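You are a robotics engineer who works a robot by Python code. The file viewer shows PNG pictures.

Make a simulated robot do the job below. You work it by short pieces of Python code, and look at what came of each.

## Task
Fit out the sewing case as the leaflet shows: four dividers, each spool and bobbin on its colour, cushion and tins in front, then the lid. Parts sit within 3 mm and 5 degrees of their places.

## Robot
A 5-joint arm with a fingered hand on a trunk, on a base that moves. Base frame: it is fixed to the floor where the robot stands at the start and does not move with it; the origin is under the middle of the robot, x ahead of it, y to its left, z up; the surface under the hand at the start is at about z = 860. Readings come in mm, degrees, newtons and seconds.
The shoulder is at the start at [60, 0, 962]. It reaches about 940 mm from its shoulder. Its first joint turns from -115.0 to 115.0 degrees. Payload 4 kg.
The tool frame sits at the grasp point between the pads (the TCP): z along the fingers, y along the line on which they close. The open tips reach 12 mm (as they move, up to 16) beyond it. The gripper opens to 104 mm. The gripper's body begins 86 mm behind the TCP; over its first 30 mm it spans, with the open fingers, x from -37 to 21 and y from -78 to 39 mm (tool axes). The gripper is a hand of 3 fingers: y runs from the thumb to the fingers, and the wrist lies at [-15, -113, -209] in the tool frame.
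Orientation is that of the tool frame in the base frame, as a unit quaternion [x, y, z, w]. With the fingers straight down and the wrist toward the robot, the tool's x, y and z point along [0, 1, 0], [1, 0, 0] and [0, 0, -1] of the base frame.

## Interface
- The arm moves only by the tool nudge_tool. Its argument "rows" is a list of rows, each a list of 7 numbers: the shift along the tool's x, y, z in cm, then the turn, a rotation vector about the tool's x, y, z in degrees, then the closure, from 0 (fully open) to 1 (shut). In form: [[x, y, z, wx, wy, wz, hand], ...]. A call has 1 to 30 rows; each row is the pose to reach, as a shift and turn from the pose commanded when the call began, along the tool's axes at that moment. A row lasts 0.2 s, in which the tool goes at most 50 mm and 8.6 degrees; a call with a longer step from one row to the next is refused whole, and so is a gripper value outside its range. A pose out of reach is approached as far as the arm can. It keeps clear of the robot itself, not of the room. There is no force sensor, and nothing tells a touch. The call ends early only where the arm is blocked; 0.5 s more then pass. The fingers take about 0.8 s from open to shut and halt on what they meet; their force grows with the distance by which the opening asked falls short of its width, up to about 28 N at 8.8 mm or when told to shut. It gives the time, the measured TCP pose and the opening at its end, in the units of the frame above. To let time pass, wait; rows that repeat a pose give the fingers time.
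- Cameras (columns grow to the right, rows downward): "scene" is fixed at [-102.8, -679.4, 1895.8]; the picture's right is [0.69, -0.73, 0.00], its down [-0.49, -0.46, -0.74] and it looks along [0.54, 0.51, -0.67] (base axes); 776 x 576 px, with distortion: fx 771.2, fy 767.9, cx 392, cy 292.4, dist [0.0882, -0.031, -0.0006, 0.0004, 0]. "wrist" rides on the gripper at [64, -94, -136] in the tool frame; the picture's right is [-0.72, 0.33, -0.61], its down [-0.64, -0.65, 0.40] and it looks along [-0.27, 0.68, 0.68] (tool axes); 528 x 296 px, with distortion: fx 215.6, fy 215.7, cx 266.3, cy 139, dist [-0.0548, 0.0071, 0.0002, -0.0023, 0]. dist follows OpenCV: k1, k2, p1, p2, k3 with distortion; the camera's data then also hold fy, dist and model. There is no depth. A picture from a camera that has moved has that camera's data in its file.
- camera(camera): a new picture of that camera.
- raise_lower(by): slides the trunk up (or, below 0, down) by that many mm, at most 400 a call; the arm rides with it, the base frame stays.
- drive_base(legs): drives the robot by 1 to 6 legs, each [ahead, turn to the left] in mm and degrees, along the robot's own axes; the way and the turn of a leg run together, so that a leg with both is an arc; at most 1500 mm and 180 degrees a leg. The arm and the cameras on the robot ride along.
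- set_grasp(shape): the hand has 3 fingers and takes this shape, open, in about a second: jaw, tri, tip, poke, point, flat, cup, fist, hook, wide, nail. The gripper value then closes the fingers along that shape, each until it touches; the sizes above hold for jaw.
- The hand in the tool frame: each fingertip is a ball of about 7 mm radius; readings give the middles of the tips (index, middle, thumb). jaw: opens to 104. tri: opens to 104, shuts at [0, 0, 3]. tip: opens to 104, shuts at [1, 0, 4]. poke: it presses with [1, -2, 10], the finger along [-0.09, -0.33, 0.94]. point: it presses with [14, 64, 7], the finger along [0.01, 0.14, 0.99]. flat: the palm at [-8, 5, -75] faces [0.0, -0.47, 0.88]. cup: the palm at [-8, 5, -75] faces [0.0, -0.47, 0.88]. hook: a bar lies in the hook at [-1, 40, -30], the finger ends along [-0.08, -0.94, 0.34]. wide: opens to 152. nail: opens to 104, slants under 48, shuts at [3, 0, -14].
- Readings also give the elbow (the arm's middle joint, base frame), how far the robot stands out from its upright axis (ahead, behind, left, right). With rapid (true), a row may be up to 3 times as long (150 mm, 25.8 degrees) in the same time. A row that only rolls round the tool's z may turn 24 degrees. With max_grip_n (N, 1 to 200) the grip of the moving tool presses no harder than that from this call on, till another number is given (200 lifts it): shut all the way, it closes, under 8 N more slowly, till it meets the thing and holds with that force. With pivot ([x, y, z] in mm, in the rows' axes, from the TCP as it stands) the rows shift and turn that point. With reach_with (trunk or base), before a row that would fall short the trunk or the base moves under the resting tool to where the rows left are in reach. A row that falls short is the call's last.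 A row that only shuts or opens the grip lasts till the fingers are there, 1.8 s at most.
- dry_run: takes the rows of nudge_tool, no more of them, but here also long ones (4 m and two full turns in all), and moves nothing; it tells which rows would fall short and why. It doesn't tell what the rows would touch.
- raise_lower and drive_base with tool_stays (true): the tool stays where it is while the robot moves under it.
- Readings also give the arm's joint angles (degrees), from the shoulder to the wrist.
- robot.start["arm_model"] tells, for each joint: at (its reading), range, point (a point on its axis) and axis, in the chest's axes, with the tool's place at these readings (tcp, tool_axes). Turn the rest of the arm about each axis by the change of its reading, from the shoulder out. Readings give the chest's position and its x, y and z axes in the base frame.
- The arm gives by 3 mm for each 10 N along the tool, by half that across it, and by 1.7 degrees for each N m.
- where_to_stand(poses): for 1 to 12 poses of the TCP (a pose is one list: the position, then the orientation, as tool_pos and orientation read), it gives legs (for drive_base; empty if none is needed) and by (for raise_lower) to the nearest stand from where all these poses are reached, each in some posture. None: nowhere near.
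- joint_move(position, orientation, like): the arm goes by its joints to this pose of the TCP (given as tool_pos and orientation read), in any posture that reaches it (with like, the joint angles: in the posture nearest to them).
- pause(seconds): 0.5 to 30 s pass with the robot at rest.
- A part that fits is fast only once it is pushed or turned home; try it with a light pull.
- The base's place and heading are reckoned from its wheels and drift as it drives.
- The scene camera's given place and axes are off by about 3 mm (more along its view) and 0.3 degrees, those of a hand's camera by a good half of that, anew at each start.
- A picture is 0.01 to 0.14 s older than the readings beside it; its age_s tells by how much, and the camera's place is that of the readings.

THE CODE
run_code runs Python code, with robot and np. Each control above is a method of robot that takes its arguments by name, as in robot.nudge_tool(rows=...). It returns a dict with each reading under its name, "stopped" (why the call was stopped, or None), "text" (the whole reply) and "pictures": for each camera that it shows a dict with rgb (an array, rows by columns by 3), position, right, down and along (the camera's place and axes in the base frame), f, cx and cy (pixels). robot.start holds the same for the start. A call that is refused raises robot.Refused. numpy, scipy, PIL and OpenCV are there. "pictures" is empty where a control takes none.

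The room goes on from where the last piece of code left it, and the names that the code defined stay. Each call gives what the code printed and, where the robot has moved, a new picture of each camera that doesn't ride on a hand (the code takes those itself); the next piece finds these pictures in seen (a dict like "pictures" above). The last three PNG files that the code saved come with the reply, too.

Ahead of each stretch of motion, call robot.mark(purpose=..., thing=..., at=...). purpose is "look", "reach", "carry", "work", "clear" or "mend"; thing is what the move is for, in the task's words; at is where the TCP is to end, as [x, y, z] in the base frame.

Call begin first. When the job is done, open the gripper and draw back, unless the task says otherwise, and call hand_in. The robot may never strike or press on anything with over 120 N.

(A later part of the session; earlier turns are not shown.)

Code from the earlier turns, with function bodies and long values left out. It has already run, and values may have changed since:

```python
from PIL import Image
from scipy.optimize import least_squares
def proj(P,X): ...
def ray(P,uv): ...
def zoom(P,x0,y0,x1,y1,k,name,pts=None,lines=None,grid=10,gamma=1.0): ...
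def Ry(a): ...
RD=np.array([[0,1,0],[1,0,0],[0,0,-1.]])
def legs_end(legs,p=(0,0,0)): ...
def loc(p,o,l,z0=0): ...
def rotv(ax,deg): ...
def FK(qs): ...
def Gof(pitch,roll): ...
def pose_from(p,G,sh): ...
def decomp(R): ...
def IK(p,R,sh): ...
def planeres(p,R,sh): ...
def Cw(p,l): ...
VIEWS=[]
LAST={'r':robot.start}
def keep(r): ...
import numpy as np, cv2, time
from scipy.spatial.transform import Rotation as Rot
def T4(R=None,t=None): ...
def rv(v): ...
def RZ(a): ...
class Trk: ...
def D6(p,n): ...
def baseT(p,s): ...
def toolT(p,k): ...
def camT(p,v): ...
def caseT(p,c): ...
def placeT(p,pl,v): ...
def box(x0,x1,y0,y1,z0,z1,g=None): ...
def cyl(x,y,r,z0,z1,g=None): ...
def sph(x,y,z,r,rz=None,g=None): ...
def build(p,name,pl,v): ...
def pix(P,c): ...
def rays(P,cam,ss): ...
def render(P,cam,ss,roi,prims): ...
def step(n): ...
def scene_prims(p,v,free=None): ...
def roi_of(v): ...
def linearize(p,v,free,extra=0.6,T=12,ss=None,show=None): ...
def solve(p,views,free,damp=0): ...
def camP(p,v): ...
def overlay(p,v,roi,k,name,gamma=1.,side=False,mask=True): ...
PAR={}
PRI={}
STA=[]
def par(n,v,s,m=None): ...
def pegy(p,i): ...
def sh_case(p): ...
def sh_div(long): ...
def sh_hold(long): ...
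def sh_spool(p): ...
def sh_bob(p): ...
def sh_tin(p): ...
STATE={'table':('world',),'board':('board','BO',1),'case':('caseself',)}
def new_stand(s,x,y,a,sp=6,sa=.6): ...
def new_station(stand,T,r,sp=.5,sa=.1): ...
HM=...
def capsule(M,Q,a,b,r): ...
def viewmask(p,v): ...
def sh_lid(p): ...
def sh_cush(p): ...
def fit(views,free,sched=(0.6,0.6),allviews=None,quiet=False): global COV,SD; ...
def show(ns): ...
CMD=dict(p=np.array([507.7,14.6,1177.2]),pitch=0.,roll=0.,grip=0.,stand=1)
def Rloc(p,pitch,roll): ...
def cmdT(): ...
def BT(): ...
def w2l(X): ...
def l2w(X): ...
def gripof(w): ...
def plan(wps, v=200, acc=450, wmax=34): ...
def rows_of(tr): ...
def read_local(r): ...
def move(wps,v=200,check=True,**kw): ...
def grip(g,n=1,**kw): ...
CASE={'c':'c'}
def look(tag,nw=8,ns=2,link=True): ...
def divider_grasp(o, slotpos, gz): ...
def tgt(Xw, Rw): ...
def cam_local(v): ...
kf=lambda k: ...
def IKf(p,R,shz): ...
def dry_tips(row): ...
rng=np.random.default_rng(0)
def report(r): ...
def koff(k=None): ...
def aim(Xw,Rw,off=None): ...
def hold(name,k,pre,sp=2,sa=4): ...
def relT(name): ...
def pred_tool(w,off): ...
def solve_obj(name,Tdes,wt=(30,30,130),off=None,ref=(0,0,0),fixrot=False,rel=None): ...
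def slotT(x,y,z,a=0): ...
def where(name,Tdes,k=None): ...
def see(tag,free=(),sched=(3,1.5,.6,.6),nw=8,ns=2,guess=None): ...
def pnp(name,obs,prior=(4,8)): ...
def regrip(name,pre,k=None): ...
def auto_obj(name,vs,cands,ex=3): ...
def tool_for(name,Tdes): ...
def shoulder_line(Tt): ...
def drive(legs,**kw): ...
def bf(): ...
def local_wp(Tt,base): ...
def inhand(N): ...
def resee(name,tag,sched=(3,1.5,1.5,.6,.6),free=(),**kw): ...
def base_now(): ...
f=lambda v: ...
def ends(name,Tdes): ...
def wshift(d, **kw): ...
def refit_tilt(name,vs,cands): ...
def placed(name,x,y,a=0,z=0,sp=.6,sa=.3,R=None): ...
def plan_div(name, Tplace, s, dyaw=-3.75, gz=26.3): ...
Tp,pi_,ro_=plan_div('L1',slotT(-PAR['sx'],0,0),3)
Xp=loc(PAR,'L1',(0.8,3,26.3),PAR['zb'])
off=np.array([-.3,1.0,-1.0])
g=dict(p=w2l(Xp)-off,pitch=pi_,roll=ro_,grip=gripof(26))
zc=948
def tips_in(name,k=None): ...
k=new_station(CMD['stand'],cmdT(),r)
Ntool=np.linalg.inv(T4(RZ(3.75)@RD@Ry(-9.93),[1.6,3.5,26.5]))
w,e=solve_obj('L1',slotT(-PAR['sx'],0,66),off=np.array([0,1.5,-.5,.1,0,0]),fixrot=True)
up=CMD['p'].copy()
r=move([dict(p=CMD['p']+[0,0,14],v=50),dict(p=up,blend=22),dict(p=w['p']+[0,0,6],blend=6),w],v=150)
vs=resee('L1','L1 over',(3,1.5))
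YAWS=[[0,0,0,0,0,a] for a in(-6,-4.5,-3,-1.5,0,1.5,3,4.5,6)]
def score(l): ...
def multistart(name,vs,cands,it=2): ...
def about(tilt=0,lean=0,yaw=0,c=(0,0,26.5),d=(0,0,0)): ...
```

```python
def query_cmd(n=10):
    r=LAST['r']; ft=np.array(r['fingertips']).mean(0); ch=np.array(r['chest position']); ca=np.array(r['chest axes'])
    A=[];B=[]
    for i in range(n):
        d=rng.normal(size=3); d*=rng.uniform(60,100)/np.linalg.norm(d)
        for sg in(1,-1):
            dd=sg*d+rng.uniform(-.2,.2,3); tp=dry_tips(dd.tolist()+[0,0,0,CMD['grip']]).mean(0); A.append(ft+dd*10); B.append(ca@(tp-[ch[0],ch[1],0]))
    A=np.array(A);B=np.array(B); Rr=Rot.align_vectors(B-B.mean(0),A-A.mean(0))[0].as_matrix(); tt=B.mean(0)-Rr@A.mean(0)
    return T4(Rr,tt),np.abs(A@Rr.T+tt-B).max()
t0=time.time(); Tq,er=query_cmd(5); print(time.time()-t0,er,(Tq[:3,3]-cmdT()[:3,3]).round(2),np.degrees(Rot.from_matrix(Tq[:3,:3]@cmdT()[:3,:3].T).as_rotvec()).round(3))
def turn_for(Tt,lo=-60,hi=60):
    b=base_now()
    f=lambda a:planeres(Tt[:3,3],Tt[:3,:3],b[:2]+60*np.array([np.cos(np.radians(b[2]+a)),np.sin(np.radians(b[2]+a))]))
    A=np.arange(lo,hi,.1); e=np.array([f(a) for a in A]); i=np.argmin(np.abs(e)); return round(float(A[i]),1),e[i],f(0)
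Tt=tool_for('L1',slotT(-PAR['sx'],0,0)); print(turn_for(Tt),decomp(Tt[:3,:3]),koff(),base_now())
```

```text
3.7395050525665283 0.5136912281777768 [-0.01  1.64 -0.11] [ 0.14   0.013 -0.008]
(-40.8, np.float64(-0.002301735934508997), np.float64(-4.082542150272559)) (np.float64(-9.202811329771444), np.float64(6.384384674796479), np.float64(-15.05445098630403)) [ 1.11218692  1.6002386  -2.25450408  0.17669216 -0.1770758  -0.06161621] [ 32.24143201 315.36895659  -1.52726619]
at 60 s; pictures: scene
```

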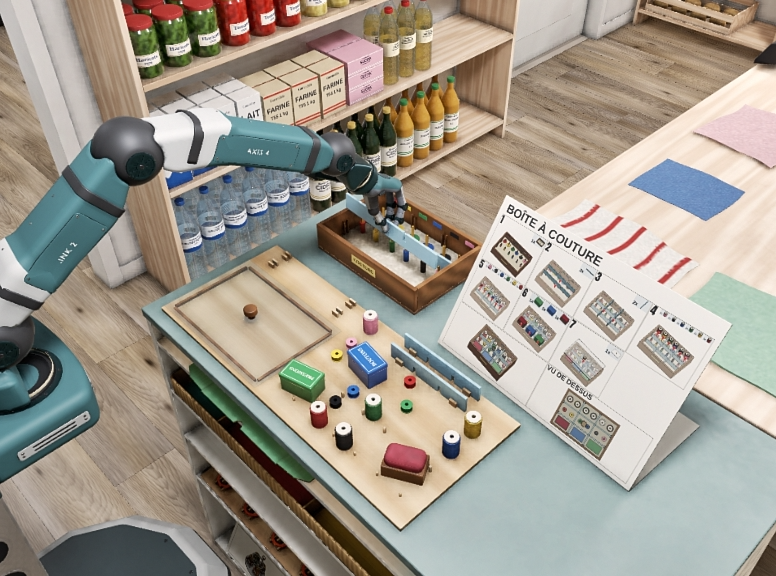

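```python
def cmdT(): return CMD['T'] if CMD.get('T') is not None else T4(Rloc(CMD['p'],CMD['pitch'],CMD['roll']),CMD['p'])
def sync(n=6):
    Tq,er=query_cmd(n); To=cmdT()
    f=lambda x:Rot.from_matrix(Rloc(Tq[:3,3],x[0],x[1])@Tq[:3,:3].T).as_rotvec()
    o=least_squares(f,[CMD['pitch'],CMD['roll']]); CMD.update(T=Tq,p=Tq[:3,3].copy(),pitch=o.x[0],roll=o.x[1])
    print('sync: shift',(Tq[:3,3]-To[:3,3]).round(2),'off-plane',np.degrees(o.fun).round(2),'err %.2f'%er)
_move=move
def move(wps,v=200,check=True,**kw):
    tr=plan(wps,v)
    while len(tr):
        part,tr=tr[:30],tr[30:]; rows=rows_of(part)
        if check:
            d=robot.dry_run(rows=rows)
            if not d['text'].startswith('every row'): raise Exception(d['text'])
        r=robot.nudge_tool(rows=rows,**kw); s=part[-1]; CMD.update(p=s[:3].copy(),pitch=s[3],roll=s[4],grip=s[5],T=None); LAST['r']=r
        report(r)
        if r['stopped']: print(r['text']); sync(); raise Exception('stopped')
    return r
def drive(legs,**kw):
    b0=base_now(); r0=LAST['r']
    r=robot.drive_base(legs=legs,**kw); LAST['r']=r
    ch=lambda r:T4(np.array(r['chest axes']).T,r['chest position'])
    Tn=baseT(PAR,CMD['stand'])@T4(t=[0,0,r0['chest position'][2]])@np.linalg.inv(ch(r0))@ch(r)
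    s=1+max(int(n[1:-1]) for n in PAR if n[0]=='B' and n[1].isdigit()); CMD['stand']=s
    a=np.degrees(np.arctan2(Tn[1,0],Tn[0,0])); new_stand(s,Tn[0,3],Tn[1,3],a,8,.8)
    print('stand',s,'odometry',np.round([Tn[0,3],Tn[1,3],a],2),'asked',legs_end(legs,b0).round(2)); sync(); report(r)
    if r['stopped']: print(r['text'])
    return r
r=drive([[0,-40.5]],tool_stays=True); print(r['text'])
vs=resee('L1','L1 turned',(3,3,1.5,1.5,1.5,.6,.6),bf()); show(sorted(bf())); ends('L1',slotT(-PAR['sx'],0,0)); inhand(relT('L1'))
print(turn_for(tool_for('L1',slotT(-PAR['sx'],0,0))))
overlay(PAR,vs[0],(20,0,360,296),3,'a.png',gamma=.8)
```

```text
stand 4 odometry [ 32.34 315.47 -13.84] asked [ 32.24 315.37 -42.03]
sync: shift [ 11.32 169.76  -1.38] off-plane [-0.02 -0.   -0.02] err 0.51
t 63.4  read-cmd [ 1.1 -0.5  0.1] [-0.03 -0.04  0.02] fk-cmd [ 0.1  0.9 -1.4] w 0.6 chz 1068.6 qc [ -2.78  43.13  73.07  25.65 -15.27] dq [-0.02  0.17 -0.07 -0.05 -0.03]
clock: 63.4
tool_pos: [791.4, 172.1, 959.2]
orientation: [0.694, 0.715, -0.056, 0.06]
width: 0.6
shape: jaw
fingertips: [[5.9, 8.1, 4.1], [-10.7, 7.4, 4.4], [0.4, -7.4, 3.0]]
joint angles: [-2.8, 43.3, 0.0, 73.0, 0.0, 25.6, -15.3]
elbow: [349.3, 249.0, 1289.9]
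trunk travel left (down, up): [-583.0, 407.0]
robot x, y, heading: [30.5, 312.3, -13.2]
stands out: [818.0, 286.0, 326.0, 326.0]
chest position: [33.5, 310.7, 1068.6]
chest axes: [[0.9735, -0.2288, -0.0001], [0.2288, 0.9735, -0.0001], [0.0001, 0.0001, 1.0]]
cut short: leg 1
tiles 272 med shift 0.31 koff [ 0.18  0.11 -1.24  0.1  -0.2  -0.01] reading [ 0.18  0.1  -0.76  0.    0.01 -0.  ]
in-hand change [ 0.07 -0.07  0.01 -0.03 -0.06  0.02]
B4a -14.08(0.10), B4x 32.56(0.74), B4y 316.94(1.50)
L1 rel. to goal: pos [ 1.86  2.47 66.2 ] rot [ 0.53  4.93 -1.91]
  bottom ends [ 6.41  2.39 67.25] [-2.69  2.55 65.15]  top ends [ 9.33  2.03 67.12] [ 0.23  2.19 65.03]
normal [-0.088  0.99   0.108] yaw -5.1 lean 6.2 tilt -9.7 tcp in obj [-0.6  3.2 24.2]
(-30.2, np.float64(0.003679552370414285), np.float64(-2.9377334919661564))
at 63 s; pictures: scene, a.png
```

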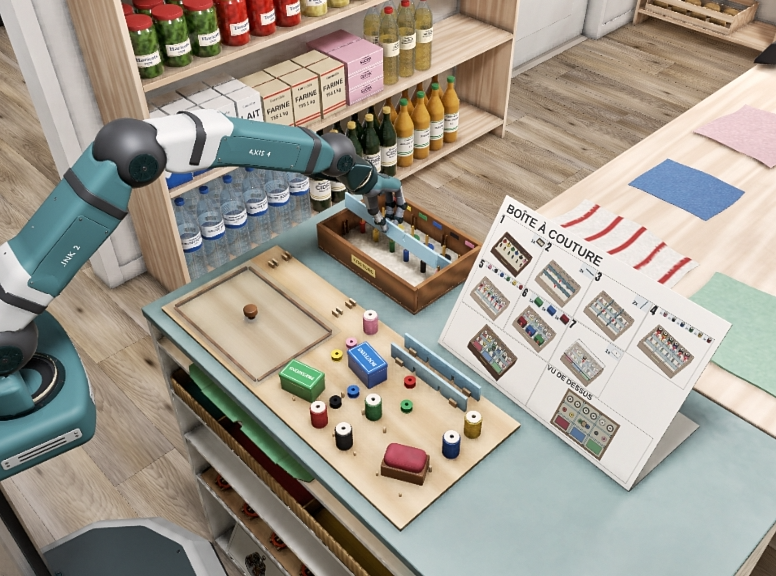

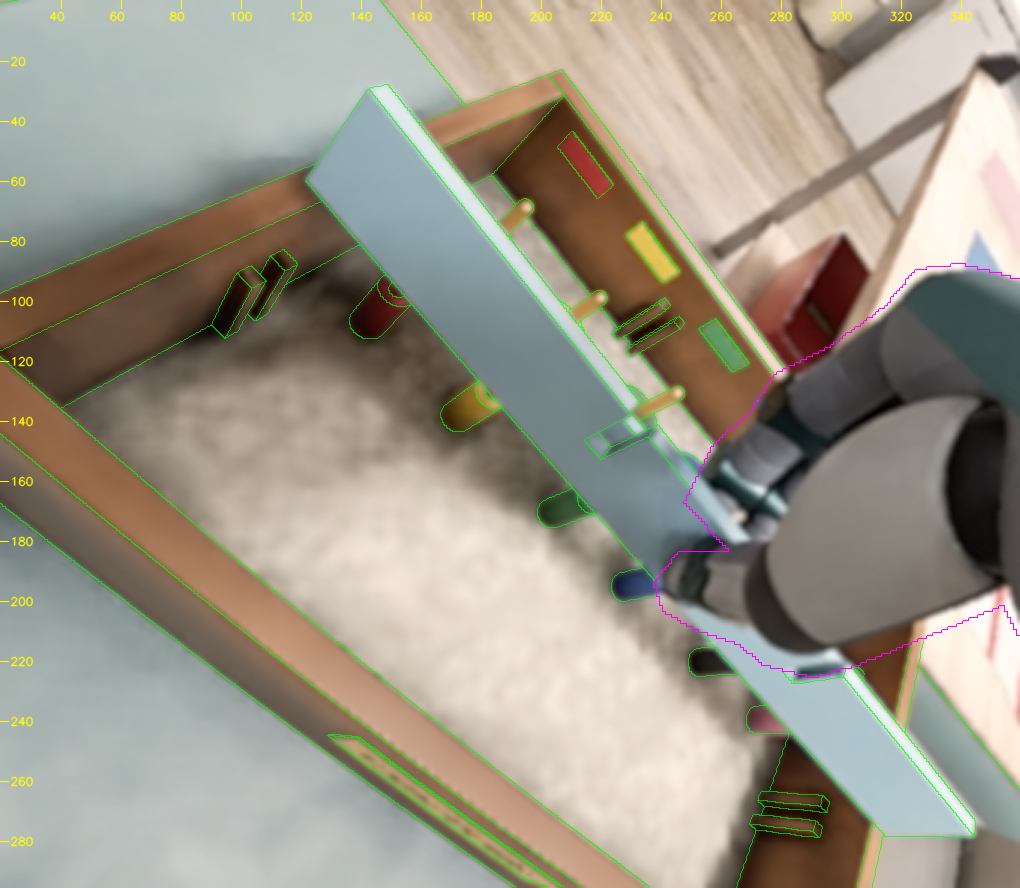

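```python
def turn_stays(total,stepmax=10.5):
    r0=LAST['r']; hd=lambda r:np.degrees(np.arctan2(r['chest axes'][0][1],r['chest axes'][0][0])); h0=hd(r0); r=r0
    for i in range(8):
        left=total-((hd(r)-h0+180)%360-180)
        if abs(left)<1.5: break
        n=int(np.ceil(abs(left)/stepmax)); r=robot.drive_base(legs=[[0,round(left/n,1)]],tool_stays=True); print(' turned',round(hd(r)-h0,1),r['stopped'],r['text'].split('\n')[-1][:40])
        if r['stopped']: break
    ch=lambda r:T4(np.array(r['chest axes']).T,r['chest position'])
    Tn=baseT(PAR,CMD['stand'])@T4(t=[0,0,r0['chest position'][2]])@np.linalg.inv(ch(r0))@ch(r); LAST['r']=r
    s=1+max(int(n[1:-1]) for n in PAR if n[0]=='B' and n[1].isdigit()); CMD['stand']=s
    new_stand(s,Tn[0,3],Tn[1,3],np.degrees(np.arctan2(Tn[1,0],Tn[0,0])),3,.8); sync(); report(r); return r
r=turn_stays(-29.5)
vs=resee('L1','L1 turned2',(3,3,1.5,1.5,1.5,.6,.6),bf()); show(sorted(bf())); ends('L1',slotT(-PAR['sx'],0,0)); inhand(relT('L1'))
print(turn_for(tool_for('L1',slotT(-PAR['sx'],0,0))))
w,e=solve_obj('L1',slotT(-PAR['sx'],0,60),wt=(15,30,200)); print(w,e)
```

```text
turned -9.6 None chest axes: [[0.9217, -0.3878, -0.0001],
 turned -19.4 None chest axes: [[0.842, -0.5395, -0.0001], 
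 turned -29.5 None chest axes: [[0.7352, -0.6779, 0.0], [0.
sync: shift [-1.2184e+02  3.7677e+02 -3.2000e-01] off-plane [-0.02 -0.02 -0.02] err 0.28
t 70.9  read-cmd [-0.3  0.3  0.6] [-0.07 -0.1   0.02] fk-cmd [-0.7  0.8 -1.5] w 0.8 chz 1068.6 qc [-34.89  44.76  70.3   26.58 -13.5 ] dq [-0.01  0.14  0.   -0.08  0.  ]
tiles 276 med shift 0.27 koff [-0.18  0.21 -1.35  0.2  -0.1  -0.01] reading [-0.2   0.21 -0.09  0.01 -0.04 -0.01]
in-hand change [-0.64  0.    0.8  -0.12 -0.16  0.18]
B5a -43.68(0.09), B5x 32.75(0.72), B5y 316.68(1.35)
L1 rel. to goal: pos [ 1.23  6.13 66.57] rot [ 1.46  4.48 -0.57]
  bottom ends [ 2.7   6.08 69.95] [-0.24  6.18 63.19]  top ends [ 5.34  5.2  69.84] [ 2.41  5.3  63.07]
normal [-0.086  0.991  0.105] yaw -4.9 lean 6.0 tilt -9.6 tcp in obj [ 0.1  3.2 23.4]
(0.6, np.float64(-0.0018360668656782764), np.float64(0.04927820855976961))
{'p': array([647.83787468, 409.50668792, 952.33572686]), 'pitch': np.float64(5.954645905992469), 'roll': np.float64(-14.858632750162462)} [ 0.12 -0.    0.  ]
at 71 s; pictures: scene
```

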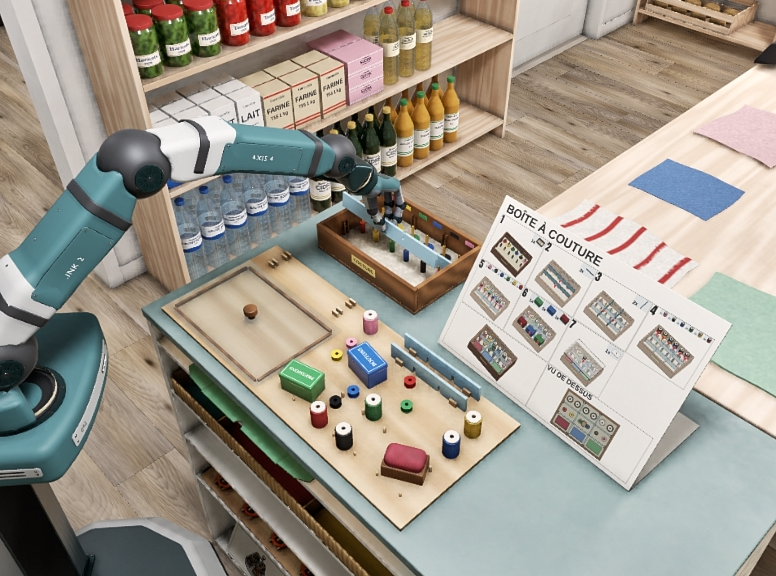

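```python
_look=look
def look(tag,nw=8,ns=2,link=False):
    for v in VIEWS:
        if v['cam']=='scene' and v['tag'] not in('start','s1'): v['wt']=.15
    out=_look(tag,nw,ns,False)
    for v in out: v['wt']=1
    return out
r=move([w],v=40); print(r['fingertips'])
vs=resee('L1','L1 rim',(1.5,1.5,.6,.6)); ends('L1',slotT(-PAR['sx'],0,0)); inhand(relT('L1'))
overlay(PAR,vs[0],(20,0,360,296),3,'a.png',gamma=.8); overlay(PAR,vs[1],(335,170,455,290),7,'b.png',gamma=.8)
```

```text
t 71.9  read-cmd [ 1.5  0.2 -1.3] [-0.1   0.04  0.13] fk-cmd [-0.2  1.1 -1.5] w 0.8 chz 1068.6 qc [-34.43  42.57  77.05  17.43 -14.86] dq [-0.07  0.23 -0.15 -0.03 -0.04]
[[5.9, 8.1, 4.1], [-10.7, 7.4, 4.4], [0.4, -7.4, 3.0]]
tiles 273 med shift 0.27 koff [ 0.25  0.22 -1.64  0.08  0.04  0.23] reading [ 0.45  0.46 -0.88 -0.05 -0.    0.09]
in-hand change [ 0.6  -0.01 -0.74  0.42  0.04  0.39]
L1 rel. to goal: pos [ 0.87 -0.29 58.96] rot [0.54 0.23 0.62]
  bottom ends [-0.6  -0.3  60.23] [ 2.33 -0.27 57.7 ]  top ends [-0.46 -0.62 60.23] [ 2.47 -0.59 57.7 ]
normal [-0.079  0.991  0.105] yaw -4.5 lean 6.0 tilt -10.0 tcp in obj [-0.5  3.4 24.1]
at 72 s; pictures: scene, a.png, b.png
```

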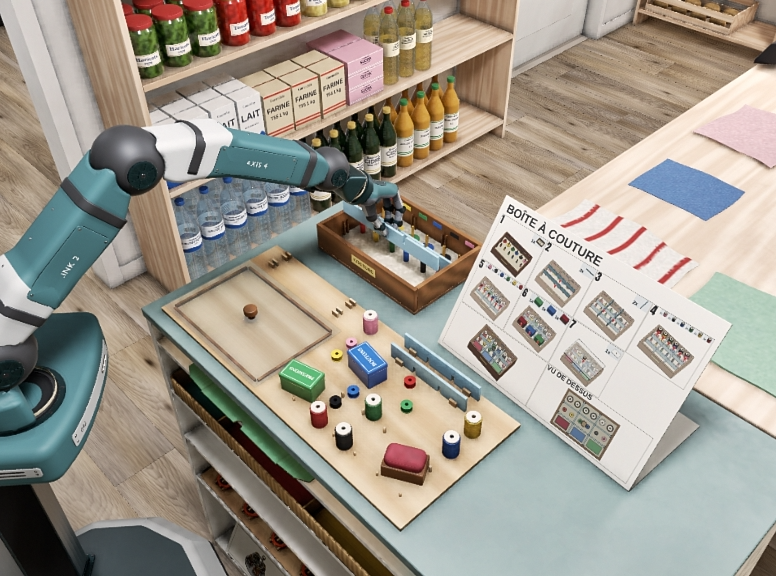

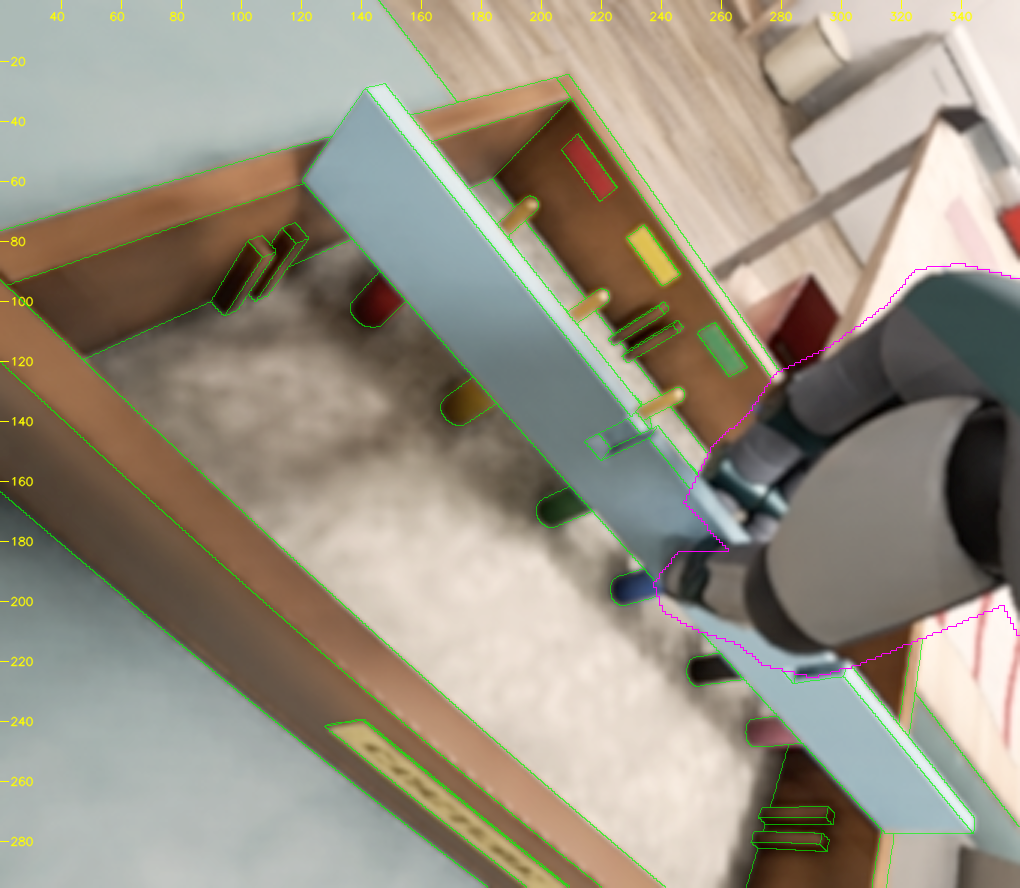

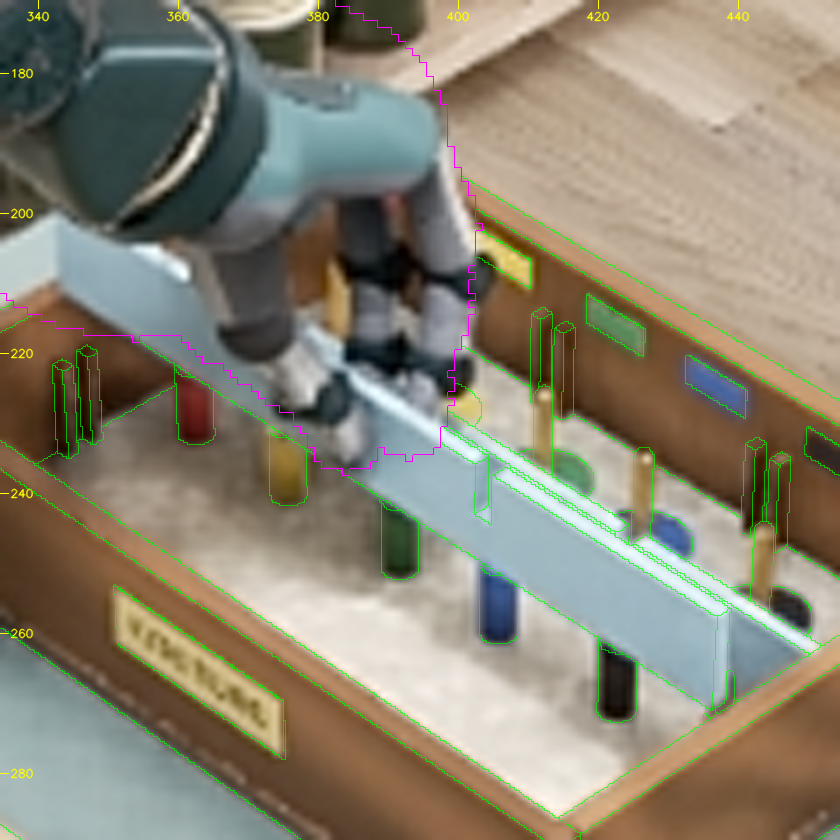

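```python
def pool(name,tags):
    V=[v for v in VIEWS if v['tag'] in tags]
    for v in V: v['state'][name]=STATE[name]; v['wt']=1
    pre=STATE[name][1]; fr={pre+str(i) for i in range(6)}
    for v in V: fr|=kf(v['k'])
    return V,fr
def used():
    u=set()
    for v in VIEWS:
        if 'lin' in v: u|=set(v['lin']['names'])
    return u
# whole-model refinement with the most telling views
for v in VIEWS:
    if v['tag'] in('L2 stand2','L2 slot','L2 slot2','L2 slot3','L2 home','L2 firm','L2 eased','L2 settle','L2 rim','L2 in'): v.pop('lin',None); v['skip']=1
    if v['cam']=='scene' and v['tag'] not in('start','s1'): v['roi']=(300,160,500,330)
V,fr=pool('L1',['L1 over','L1 turned','L1 turned2','L1 rim'])
ACT=[v for v in VIEWS if not v.get('skip')]
fit(ACT,set(PAR),(.6,.6))
show(['w%d'%i for i in range(6)]+['s%d'%i for i in range(6)]+['zb','zt','tf','H','tdv','hd','Ll','nw','cx','cy','ca','L','D','tw_','sx','sy','ribg','ribw','ribd','ribh','rpeg','hpeg','rpin','hpin','hpost','px','bx']+sorted(fr)[:6])
ends('L1',slotT(-PAR['sx'],0,0)); inhand(relT('L1')); ends('L2',slotT(PAR['sx'],0,0))
```

```text
ex 0.6 32.9s ['414/0.13', '315/0.29', '435/0.12', '107/0.41', '297/0.23', '126/0.15', '220/0.23', '122/0.16', '317/0.18', '122/0.16', '230/0.30', '118/0.17', '229/0.36', '118/0.18', '239/0.34', '109/0.19', '260/0.34', '100/0.18', '249/0.20', '124/0.16', '271/0.38', '109/0.18', '274/0.41', '109/0.18', '275/0.28', '110/0.18', '274/0.26', '104/0.18'] tw_-0.09 tdv+0.07 k20_1-2.14 w3-0.14 k2_4+0.15
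ex 0.6 40.1s ['415/0.13', '313/0.28', '436/0.12', '107/0.40', '296/0.25', '126/0.14', '219/0.24', '122/0.16', '316/0.21', '122/0.14', '233/0.30', '118/0.15', '231/0.36', '118/0.16', '239/0.31', '110/0.17', '264/0.32', '101/0.17', '248/0.17', '124/0.14', '272/0.36', '109/0.18', '273/0.38', '109/0.15', '276/0.26', '110/0.15', '272/0.26', '104/0.16'] hpin+0.21 tw_-0.02 hs+0.15 gL13_5-0.09 s4-0.02
w0 0.45(0.77), w1 0.63(0.76), w2 -0.40(0.80), w3 -0.22(0.04), w4 0.09(0.03), w5 0.14(0.08), s0 0.88(1.53), s1 -0.12(1.46), s2 -2.02(1.29), s3 -0.10(0.02), s4 0.46(0.02), s5 -0.36(0.10), zb 868.21(0.86), zt 861.35(0.86), tf 7.52(0.08), H 63.01(0.09), tdv 5.42(0.02), hd 33.76(0.06), Ll 269.24(0.32), nw 3.36(0.04), cx 813.57(0.97), cy 160.28(1.09), ca -3.37(0.10), L 288.09(0.33), D 198.61(0.23), tw_ 8.73(0.02), sx 30.09(0.05), sy 45.26(0.06), ribg 2.79(0.05), ribw 4.30(0.07), ribd 5.16(0.03), ribh 33.75(0.14), rpeg 2.99(0.06), hpeg 35.59(0.15), rpin 2.57(0.06), hpin 40.84(0.14), hpost 26.04(0.12), px 59.91(0.10), bx -0.36(0.05), gL13_0 0.55(0.74), gL13_1 -0.31(0.75), gL13_2 -0.40(0.81), gL13_3 0.31(0.05), gL13_4 -0.17(0.10), gL13_5 0.11(0.09)
L1 rel. to goal: pos [ 0.97 -0.27 58.66] rot [0.38 0.1  0.39]
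  bottom ends [ 0.07 -0.28 59.54] [ 1.88 -0.27 57.78]  top ends [ 0.13 -0.5  59.54] [ 1.94 -0.49 57.77]
normal [-0.084  0.991  0.102] yaw -4.8 lean 5.8 tilt -9.9 tcp in obj [-0.4  3.6 23.8]
L2 rel. to goal: pos [0.08 0.41 0.29] rot [0.13 0.15 0.15]
  bottom ends [-0.27  0.41  0.59] [ 0.43  0.41 -0.01]  top ends [-0.18  0.34  0.59] [ 0.52  0.34 -0.01]
at 72 s; pictures: none, as the robot has not moved
```

```python
def see_held(name,tag,sched=(1.5,.6,.6),slip=(.15,.08)):
    # same grip assumed, with a small allowance for slip
    n=0
    while 'g%s%d_0'%(name,n) in PAR: n+=1
    gf=hold(name,len(STA)-1,'g%s%d_'%(name,n),*slip); vs=see(tag,gf,sched); print('in-hand change',np.round([PAR[n] for n in sorted(gf)],2),'score %.2f'%score(vs[0]['lin'])); return vs
w,e=solve_obj('L1',slotT(-PAR['sx'],0,51),wt=(15,30,200)); print(w,e,CMD)
r=move([dict(p=np.r_[w['p'][:2],CMD['p'][2]-.5],pitch=w['pitch'],roll=w['roll'],blend=.5),w],v=25); print(r['fingertips'])
vs=see_held('L1','L1 in'); ends('L1',slotT(-PAR['sx'],0,0));
```

```text
{'p': array([646.98677636, 408.9692431 , 944.69436756]), 'pitch': np.float64(6.032974144583912), 'roll': np.float64(-14.367949713930846)} [ 0.7  -0.02  0.  ] {'p': array([647.83787468, 409.50668792, 952.33572686]), 'pitch': np.float64(5.95464590599247), 'roll': np.float64(-14.858632750162462), 'grip': np.float64(1.0), 'stand': 5, 'T': None}
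t 72.7  read-cmd [-0.2  0.8 -1.7] [ 0.21 -0.12 -0.07] fk-cmd [ 0.2  0.3 -1.8] w 0.7 chz 1068.6 qc [-34.4   42.94  77.77  16.26 -14.37] dq [ 0.    0.16  0.13 -0.46  0.07]
[[6.0, 7.7, 4.2], [-10.7, 7.4, 4.4], [0.4, -7.4, 3.0]]
tiles 289 med shift 0.28 koff [ 0.54  0.29 -1.6   0.15 -0.03  0.09] reading [ 0.1  -0.02 -1.24  0.14 -0.13 -0.06]
in-hand change [-0.05  0.08 -0.19 -0.09 -0.02  0.2 ] score 2.58
L1 rel. to goal: pos [ 0.15 -0.06 50.21] rot [ 0.66 -0.23  0.13]
  bottom ends [-0.14 -0.07 51.75] [ 0.45 -0.05 48.67]  top ends [-0.28 -0.46 51.75] [ 0.32 -0.44 48.67]
at 73 s; pictures: scene
```

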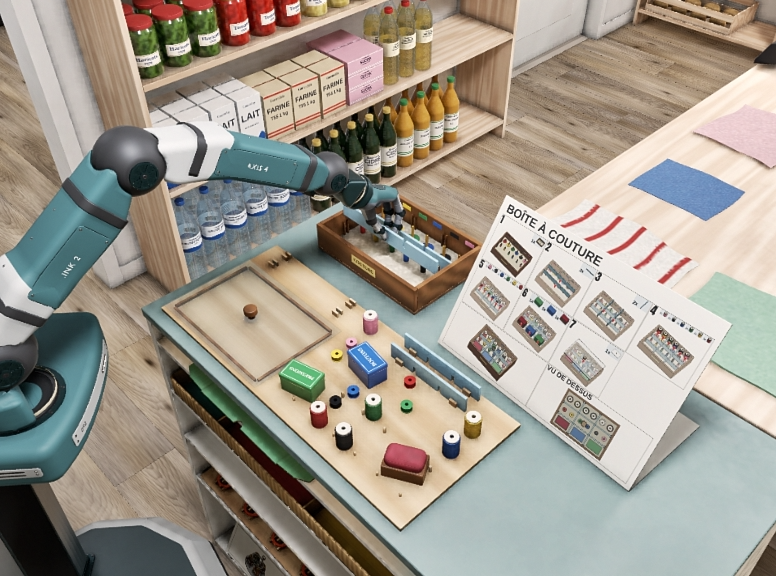

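```python
r=move([wshift([-.15,0.2,-13.3])],v=30); print(r['fingertips'])
vs=see_held('L1','L1 ribs'); E=ends('L1',slotT(-PAR['sx'],0,0));
a=overlay(PAR,vs[0],(90,20,170,100),8,None,gamma=.55); b=overlay(PAR,vs[0],(270,216,350,296),8,None,gamma=.55); Image.fromarray(np.concatenate([a,b],1)).save('b.png')
```

```text
t 73.7  read-cmd [-0.3 -0.4 -1.3] [ 0.21 -0.11 -0.09] fk-cmd [-0.3 -0.3 -1.3] w 0.7 chz 1068.6 qc [-34.42  43.97  78.28  14.72 -14.37] dq [ 0.02  0.03  0.22 -0.32  0.07]
[[6.0, 7.7, 4.2], [-10.7, 7.4, 4.4], [-0.6, -8.0, 2.9]]
tiles 297 med shift 0.27 koff [-0.11  0.11 -0.12  0.15 -0.06  0.11] reading [-0.3  -0.18 -0.65  0.13 -0.11 -0.09]
in-hand change [ 0.14 -0.12 -0.04  0.05 -0.03  0.16] score 2.64
L1 rel. to goal: pos [-0.46  0.3  38.35] rot [ 0.68 -0.28  0.33]
  bottom ends [-1.23  0.29 39.95] [ 0.3   0.31 36.75]  top ends [-1.4  -0.12 39.95] [ 0.14 -0.1  36.75]
at 74 s; pictures: scene, b.png
```

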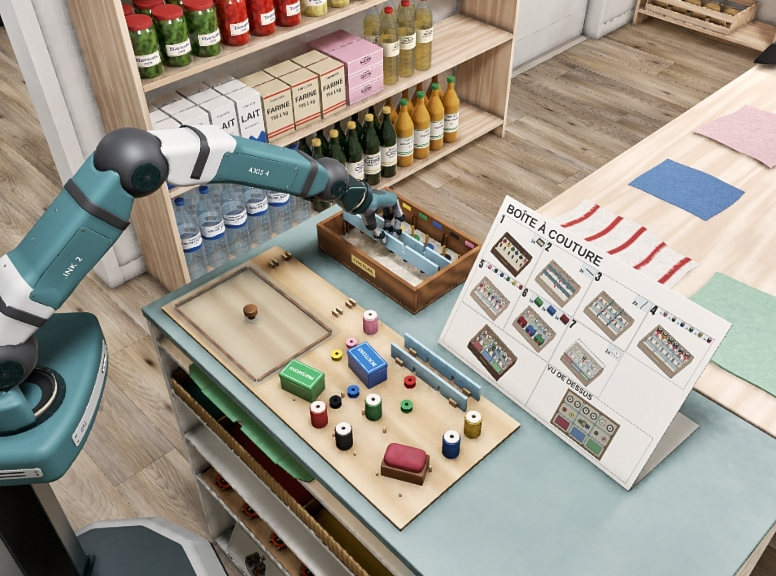

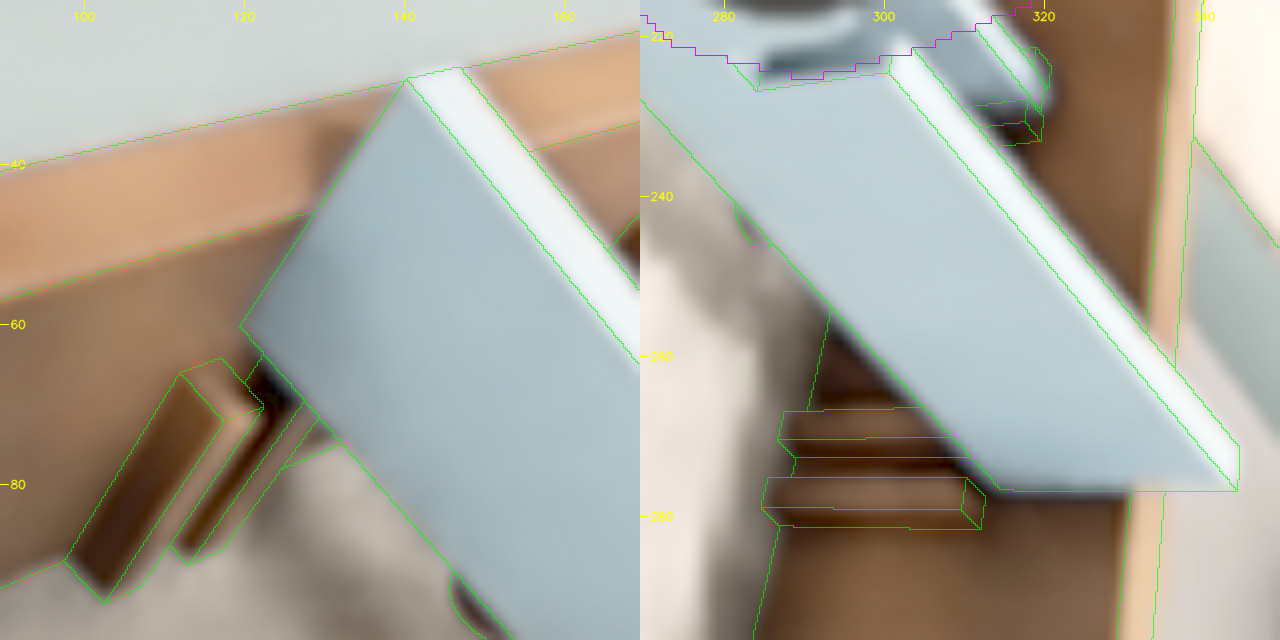

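```python
r=move([wshift([0,0,-4.3],blend=.3,v=15),wshift([.75,0,-5.2],blend=.3,v=5),wshift([.75,-.1,-11.5],v=12)]); print(r['fingertips'])
vs=resee('L1','L1 slot',(1.5,)); multistart('L1',vs,[about(a) for a in(-2,0,2)]); E=ends('L1',slotT(-PAR['sx'],0,0));
a=overlay(PAR,vs[0],(90,20,170,100),8,None,gamma=.55); b=overlay(PAR,vs[0],(270,216,350,296),8,None,gamma=.55); Image.fromarray(np.concatenate([a,b],1)).save('b.png')
```

```text
t 75.3  read-cmd [ 0.  -0.2  0.2] [ 0.2  -0.11 -0.09] fk-cmd [ 0.4  0.2 -0.2] w 0.7 chz 1068.6 qc [-34.42  45.04  78.38  13.55 -14.37] dq [ 0.02  0.06  0.02 -0.25  0.07]
[[6.0, 7.7, 4.2], [-10.7, 7.4, 4.4], [0.7, -7.9, 3.7]]
tiles 194 med shift 0.83 koff [ 0.21  0.2   0.04  0.11 -0.06 -0.02] reading [ 0.3   0.2   0.5   0.17 -0.11 -0.03]
in-hand change [-0.1  -0.17 -0.41  0.6   1.02 -0.15]
scores [np.float64(3.67), np.float64(2.62), np.float64(2.6)]
in-hand change [-0.04  0.45 -0.16  1.39  0.44 -0.33] koff [ 0.24  0.09  0.11  0.12 -0.    0.08] score 2.59
L1 rel. to goal: pos [ 0.48  0.42 26.93] rot [ 2.08  0.23 -0.02]
  bottom ends [ 0.54  0.33 31.82] [ 0.42  0.51 22.04]  top ends [ 0.67 -0.91 31.8 ] [ 0.55 -0.73 22.01]
at 75 s; pictures: scene, b.png
```

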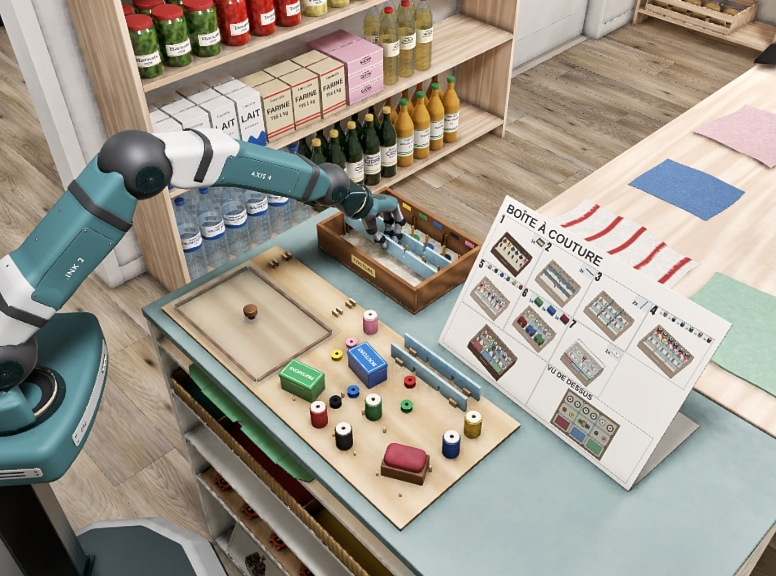

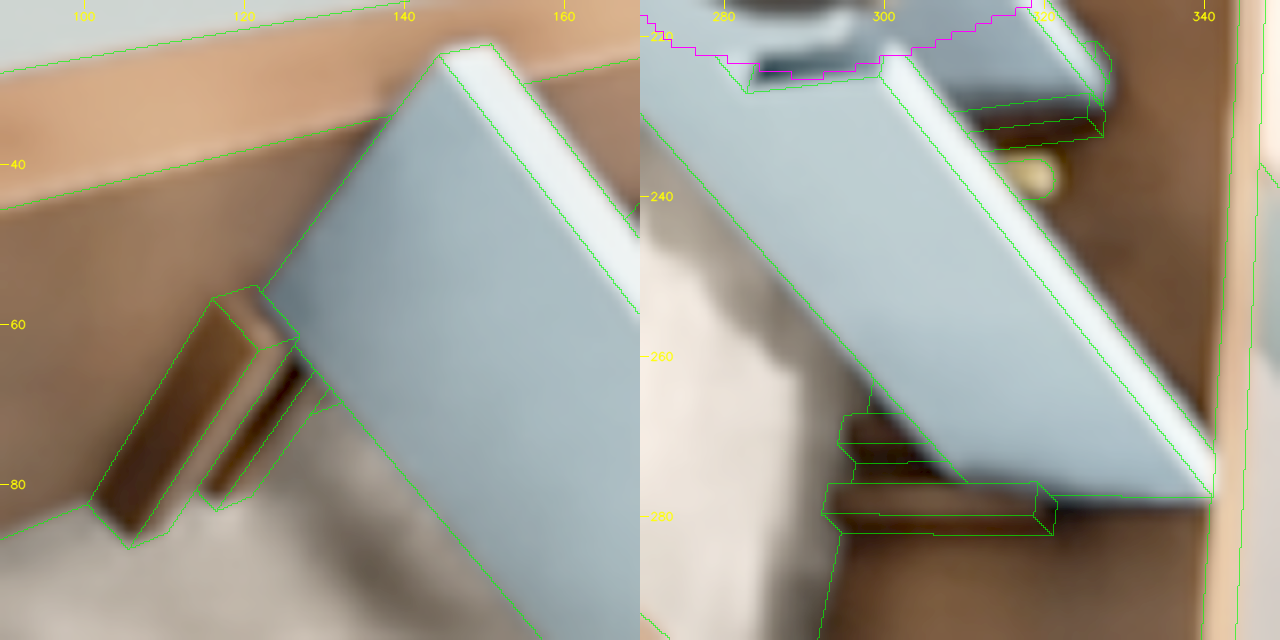

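```python
r=move([wshift([-.4,-.2,-1.5],roll=CMD['roll']-.7,blend=.3,v=5),wshift([-.5,-.2,-6],v=12)]); print(r['fingertips'])
vs=resee('L1','L1 slot2',(1.5,)); multistart('L1',vs,[about(a) for a in(-4,-2,0,2)]); E=ends('L1',slotT(-PAR['sx'],0,0));
a=overlay(PAR,vs[0],(90,10,170,90),8,None,gamma=.55); b=overlay(PAR,vs[0],(270,216,350,296),8,None,gamma=.55); Image.fromarray(np.concatenate([a,b],1)).save('b.png')
```

```text
t 76.6  read-cmd [ 0.3 -1.2  0.9] [-0.02  0.18 -0.18] fk-cmd [-0.6  0.9 -0.6] w 0.7 chz 1068.6 qc [-34.43  45.48  78.65  12.84 -15.07] dq [-0.07  0.12 -0.15  0.16  0.17]
[[6.0, 7.7, 4.2], [-10.7, 7.4, 4.4], [0.7, -7.9, 3.7]]
tiles 198 med shift 1.05 koff [-0.42  0.37 -0.38 -0.04  0.16 -0.1 ] reading [ 0.07 -0.11  0.42  0.03  0.2  -0.12]
in-hand change [ 0.73 -0.54 -0.27 -0.76 -1.08  0.03]
scores [np.float64(3.75), np.float64(2.63), np.float64(2.62), np.float64(3.44)]
in-hand change [ 0.26 -0.36  0.23 -0.86 -1.07 -0.14] koff [-0.41  0.36 -0.5   0.01  0.26  0.04] score 2.66
L1 rel. to goal: pos [-0.19  0.31 20.56] rot [ 0.83 -0.51  0.31]
  bottom ends [-0.93  0.3  22.5 ] [ 0.54  0.33 18.61]  top ends [-1.23 -0.2  22.5 ] [ 0.24 -0.16 18.61]
at 77 s; pictures: scene, b.png
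```

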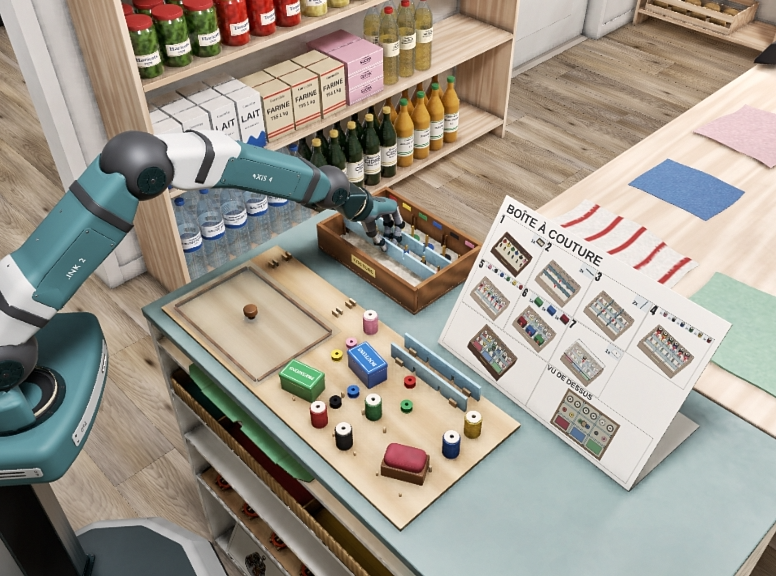

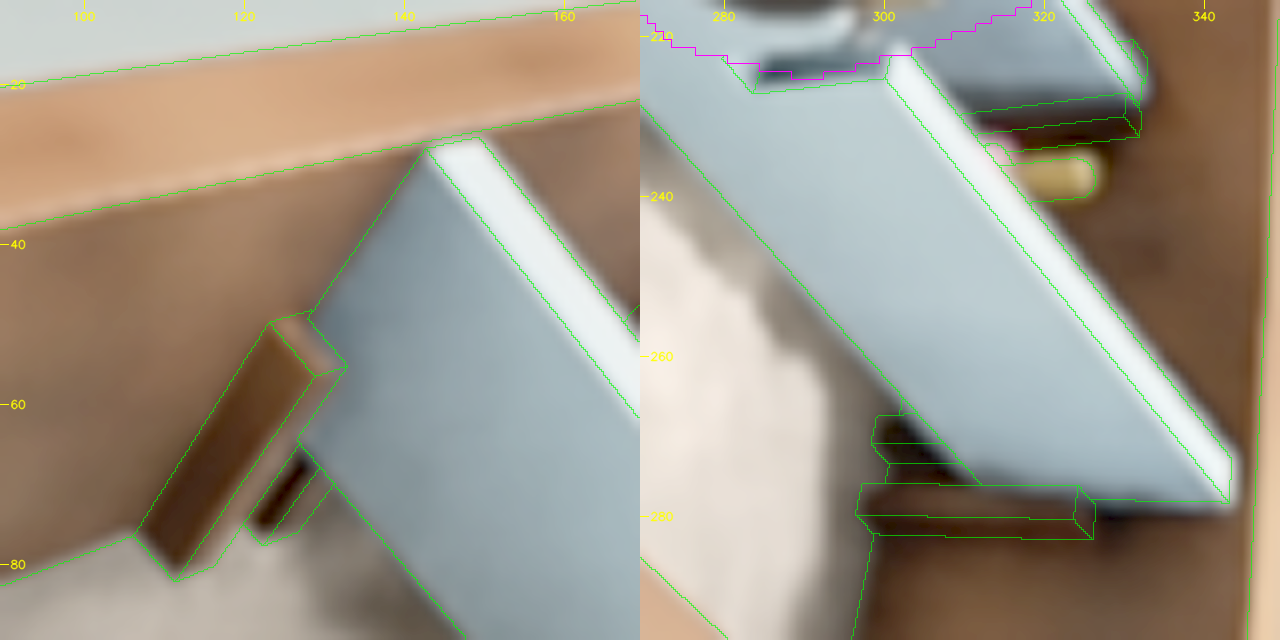

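```python
robot.mark(purpose='work',thing='long divider',at=l2w(CMD['p']+[0,0,-21]).round().tolist())
r=move([wshift([.2,-.1,-21.8])],v=22); print(r['fingertips'])
vs=resee('L1','L1 home',(1.5,)); multistart('L1',vs,[about(a) for a in(-1,1)]); E=ends('L1',slotT(-PAR['sx'],0,0));
overlay(PAR,vs[0],(80,0,360,296),3,'a.png',gamma=.7)
```

```text
t 78.0  read-cmd [ 1.  -0.   1.3] [-0.04  0.2  -0.02] fk-cmd [ 0.3  0.1 -0.1] w 0.8 chz 1068.7 qc [-34.43  47.47  78.95  10.54 -15.07] dq [ 0.03  0.13 -0.25  0.26  0.17]
[[6.0, 7.7, 4.2], [-11.1, 6.3, 2.7], [0.7, -7.9, 3.7]]
tiles 200 med shift 0.73 koff [ 0.41  0.27  0.85 -0.    0.13 -0.02] reading [ 0.66 -0.15  0.97  0.05  0.12 -0.12]
in-hand change [-0.38 -0.37 -0.47 -0.55  1.66 -0.09]
scores [np.float64(2.44), np.float64(2.51)]
in-hand change [-0.41  0.04  0.26 -0.71  0.67 -0.14] koff [ 0.17  0.31  0.97 -0.02  0.19  0.02] score 2.67
L1 rel. to goal: pos [ 0.02 -0.19  0.49] rot [0.06 0.12 0.15]
  bottom ends [-0.32 -0.19  0.63] [ 0.37 -0.19  0.35]  top ends [-0.25 -0.23  0.63] [ 0.43 -0.23  0.35]
at 78 s; pictures: scene, a.png
```

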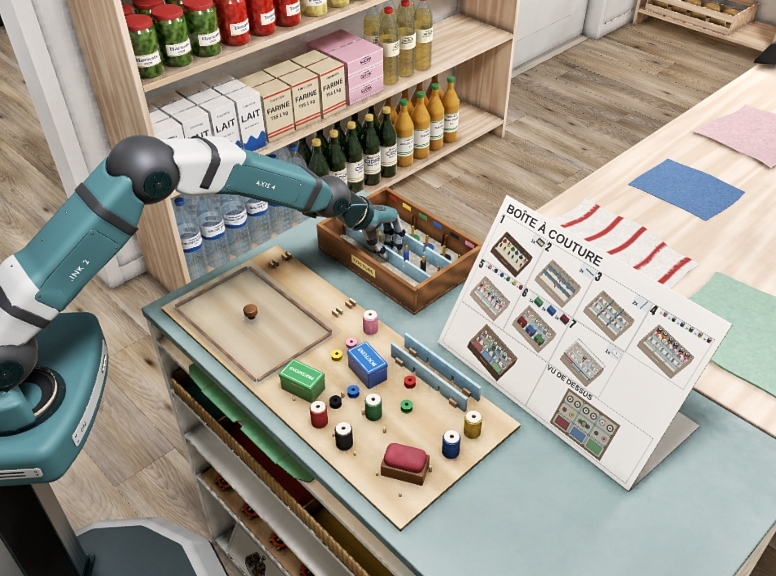

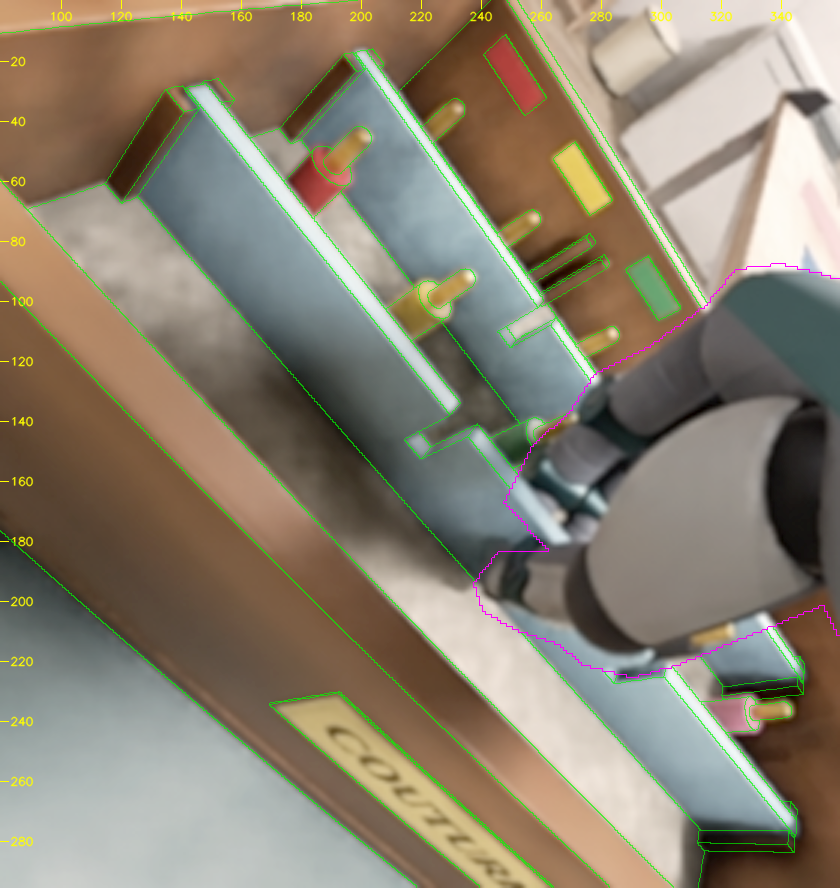

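```python
def tool_plane(v,uv,x):
    Q=camP(PAR,v); Ti=np.linalg.inv(toolT(PAR,v['k'])); o=(Ti@np.r_[Q['position'],1])[:3]; d=Ti[:3,:3]@ray(Q,uv)[0]; return (o+d*(x-o[0])/d[0]).round(1)
vS=[v for v in VIEWS if v['tag']=='L2 stand2' and v['cam']=='scene'][0]
zoom(vS['P'],375,160,435,220,15,'a.png',grid=5,gamma=.75)
v2=[v for v in VIEWS if v['tag']=='L1 hover' and v['cam']=='scene'][0]
zoom(v2['P'],265,222,330,287,14,'b.png',grid=5,gamma=.75)
def tool_grid(v,x,name,roi,k):
    T=toolT(PAR,v['k']); Q=camP(PAR,v); L=[]
    f=lambda y,z:proj(Q,T[:3,:3]@[x,y,z]+T[:3,3])
    for y in range(-50,51,10): L.append(([f(y,-70),f(y,10)],(255,0,0) if y==0 else (0,255,0)))
    for z in range(-70,11,10): L.append(([f(-50,z),f(50,z)],(255,0,0) if z==0 else (0,255,0)))
    return zoom(v['P'],*roi,k,name,lines=L,gamma=.75,grid=0)
a=tool_grid(vS,0,None,(375,160,435,220),12); b=tool_grid(vS,-12,None,(375,160,435,220),12); Image.fromarray(np.concatenate([a,b],1)).save('c.png')
```

```text
at 78 s; pictures: a.png, b.png, c.png
```

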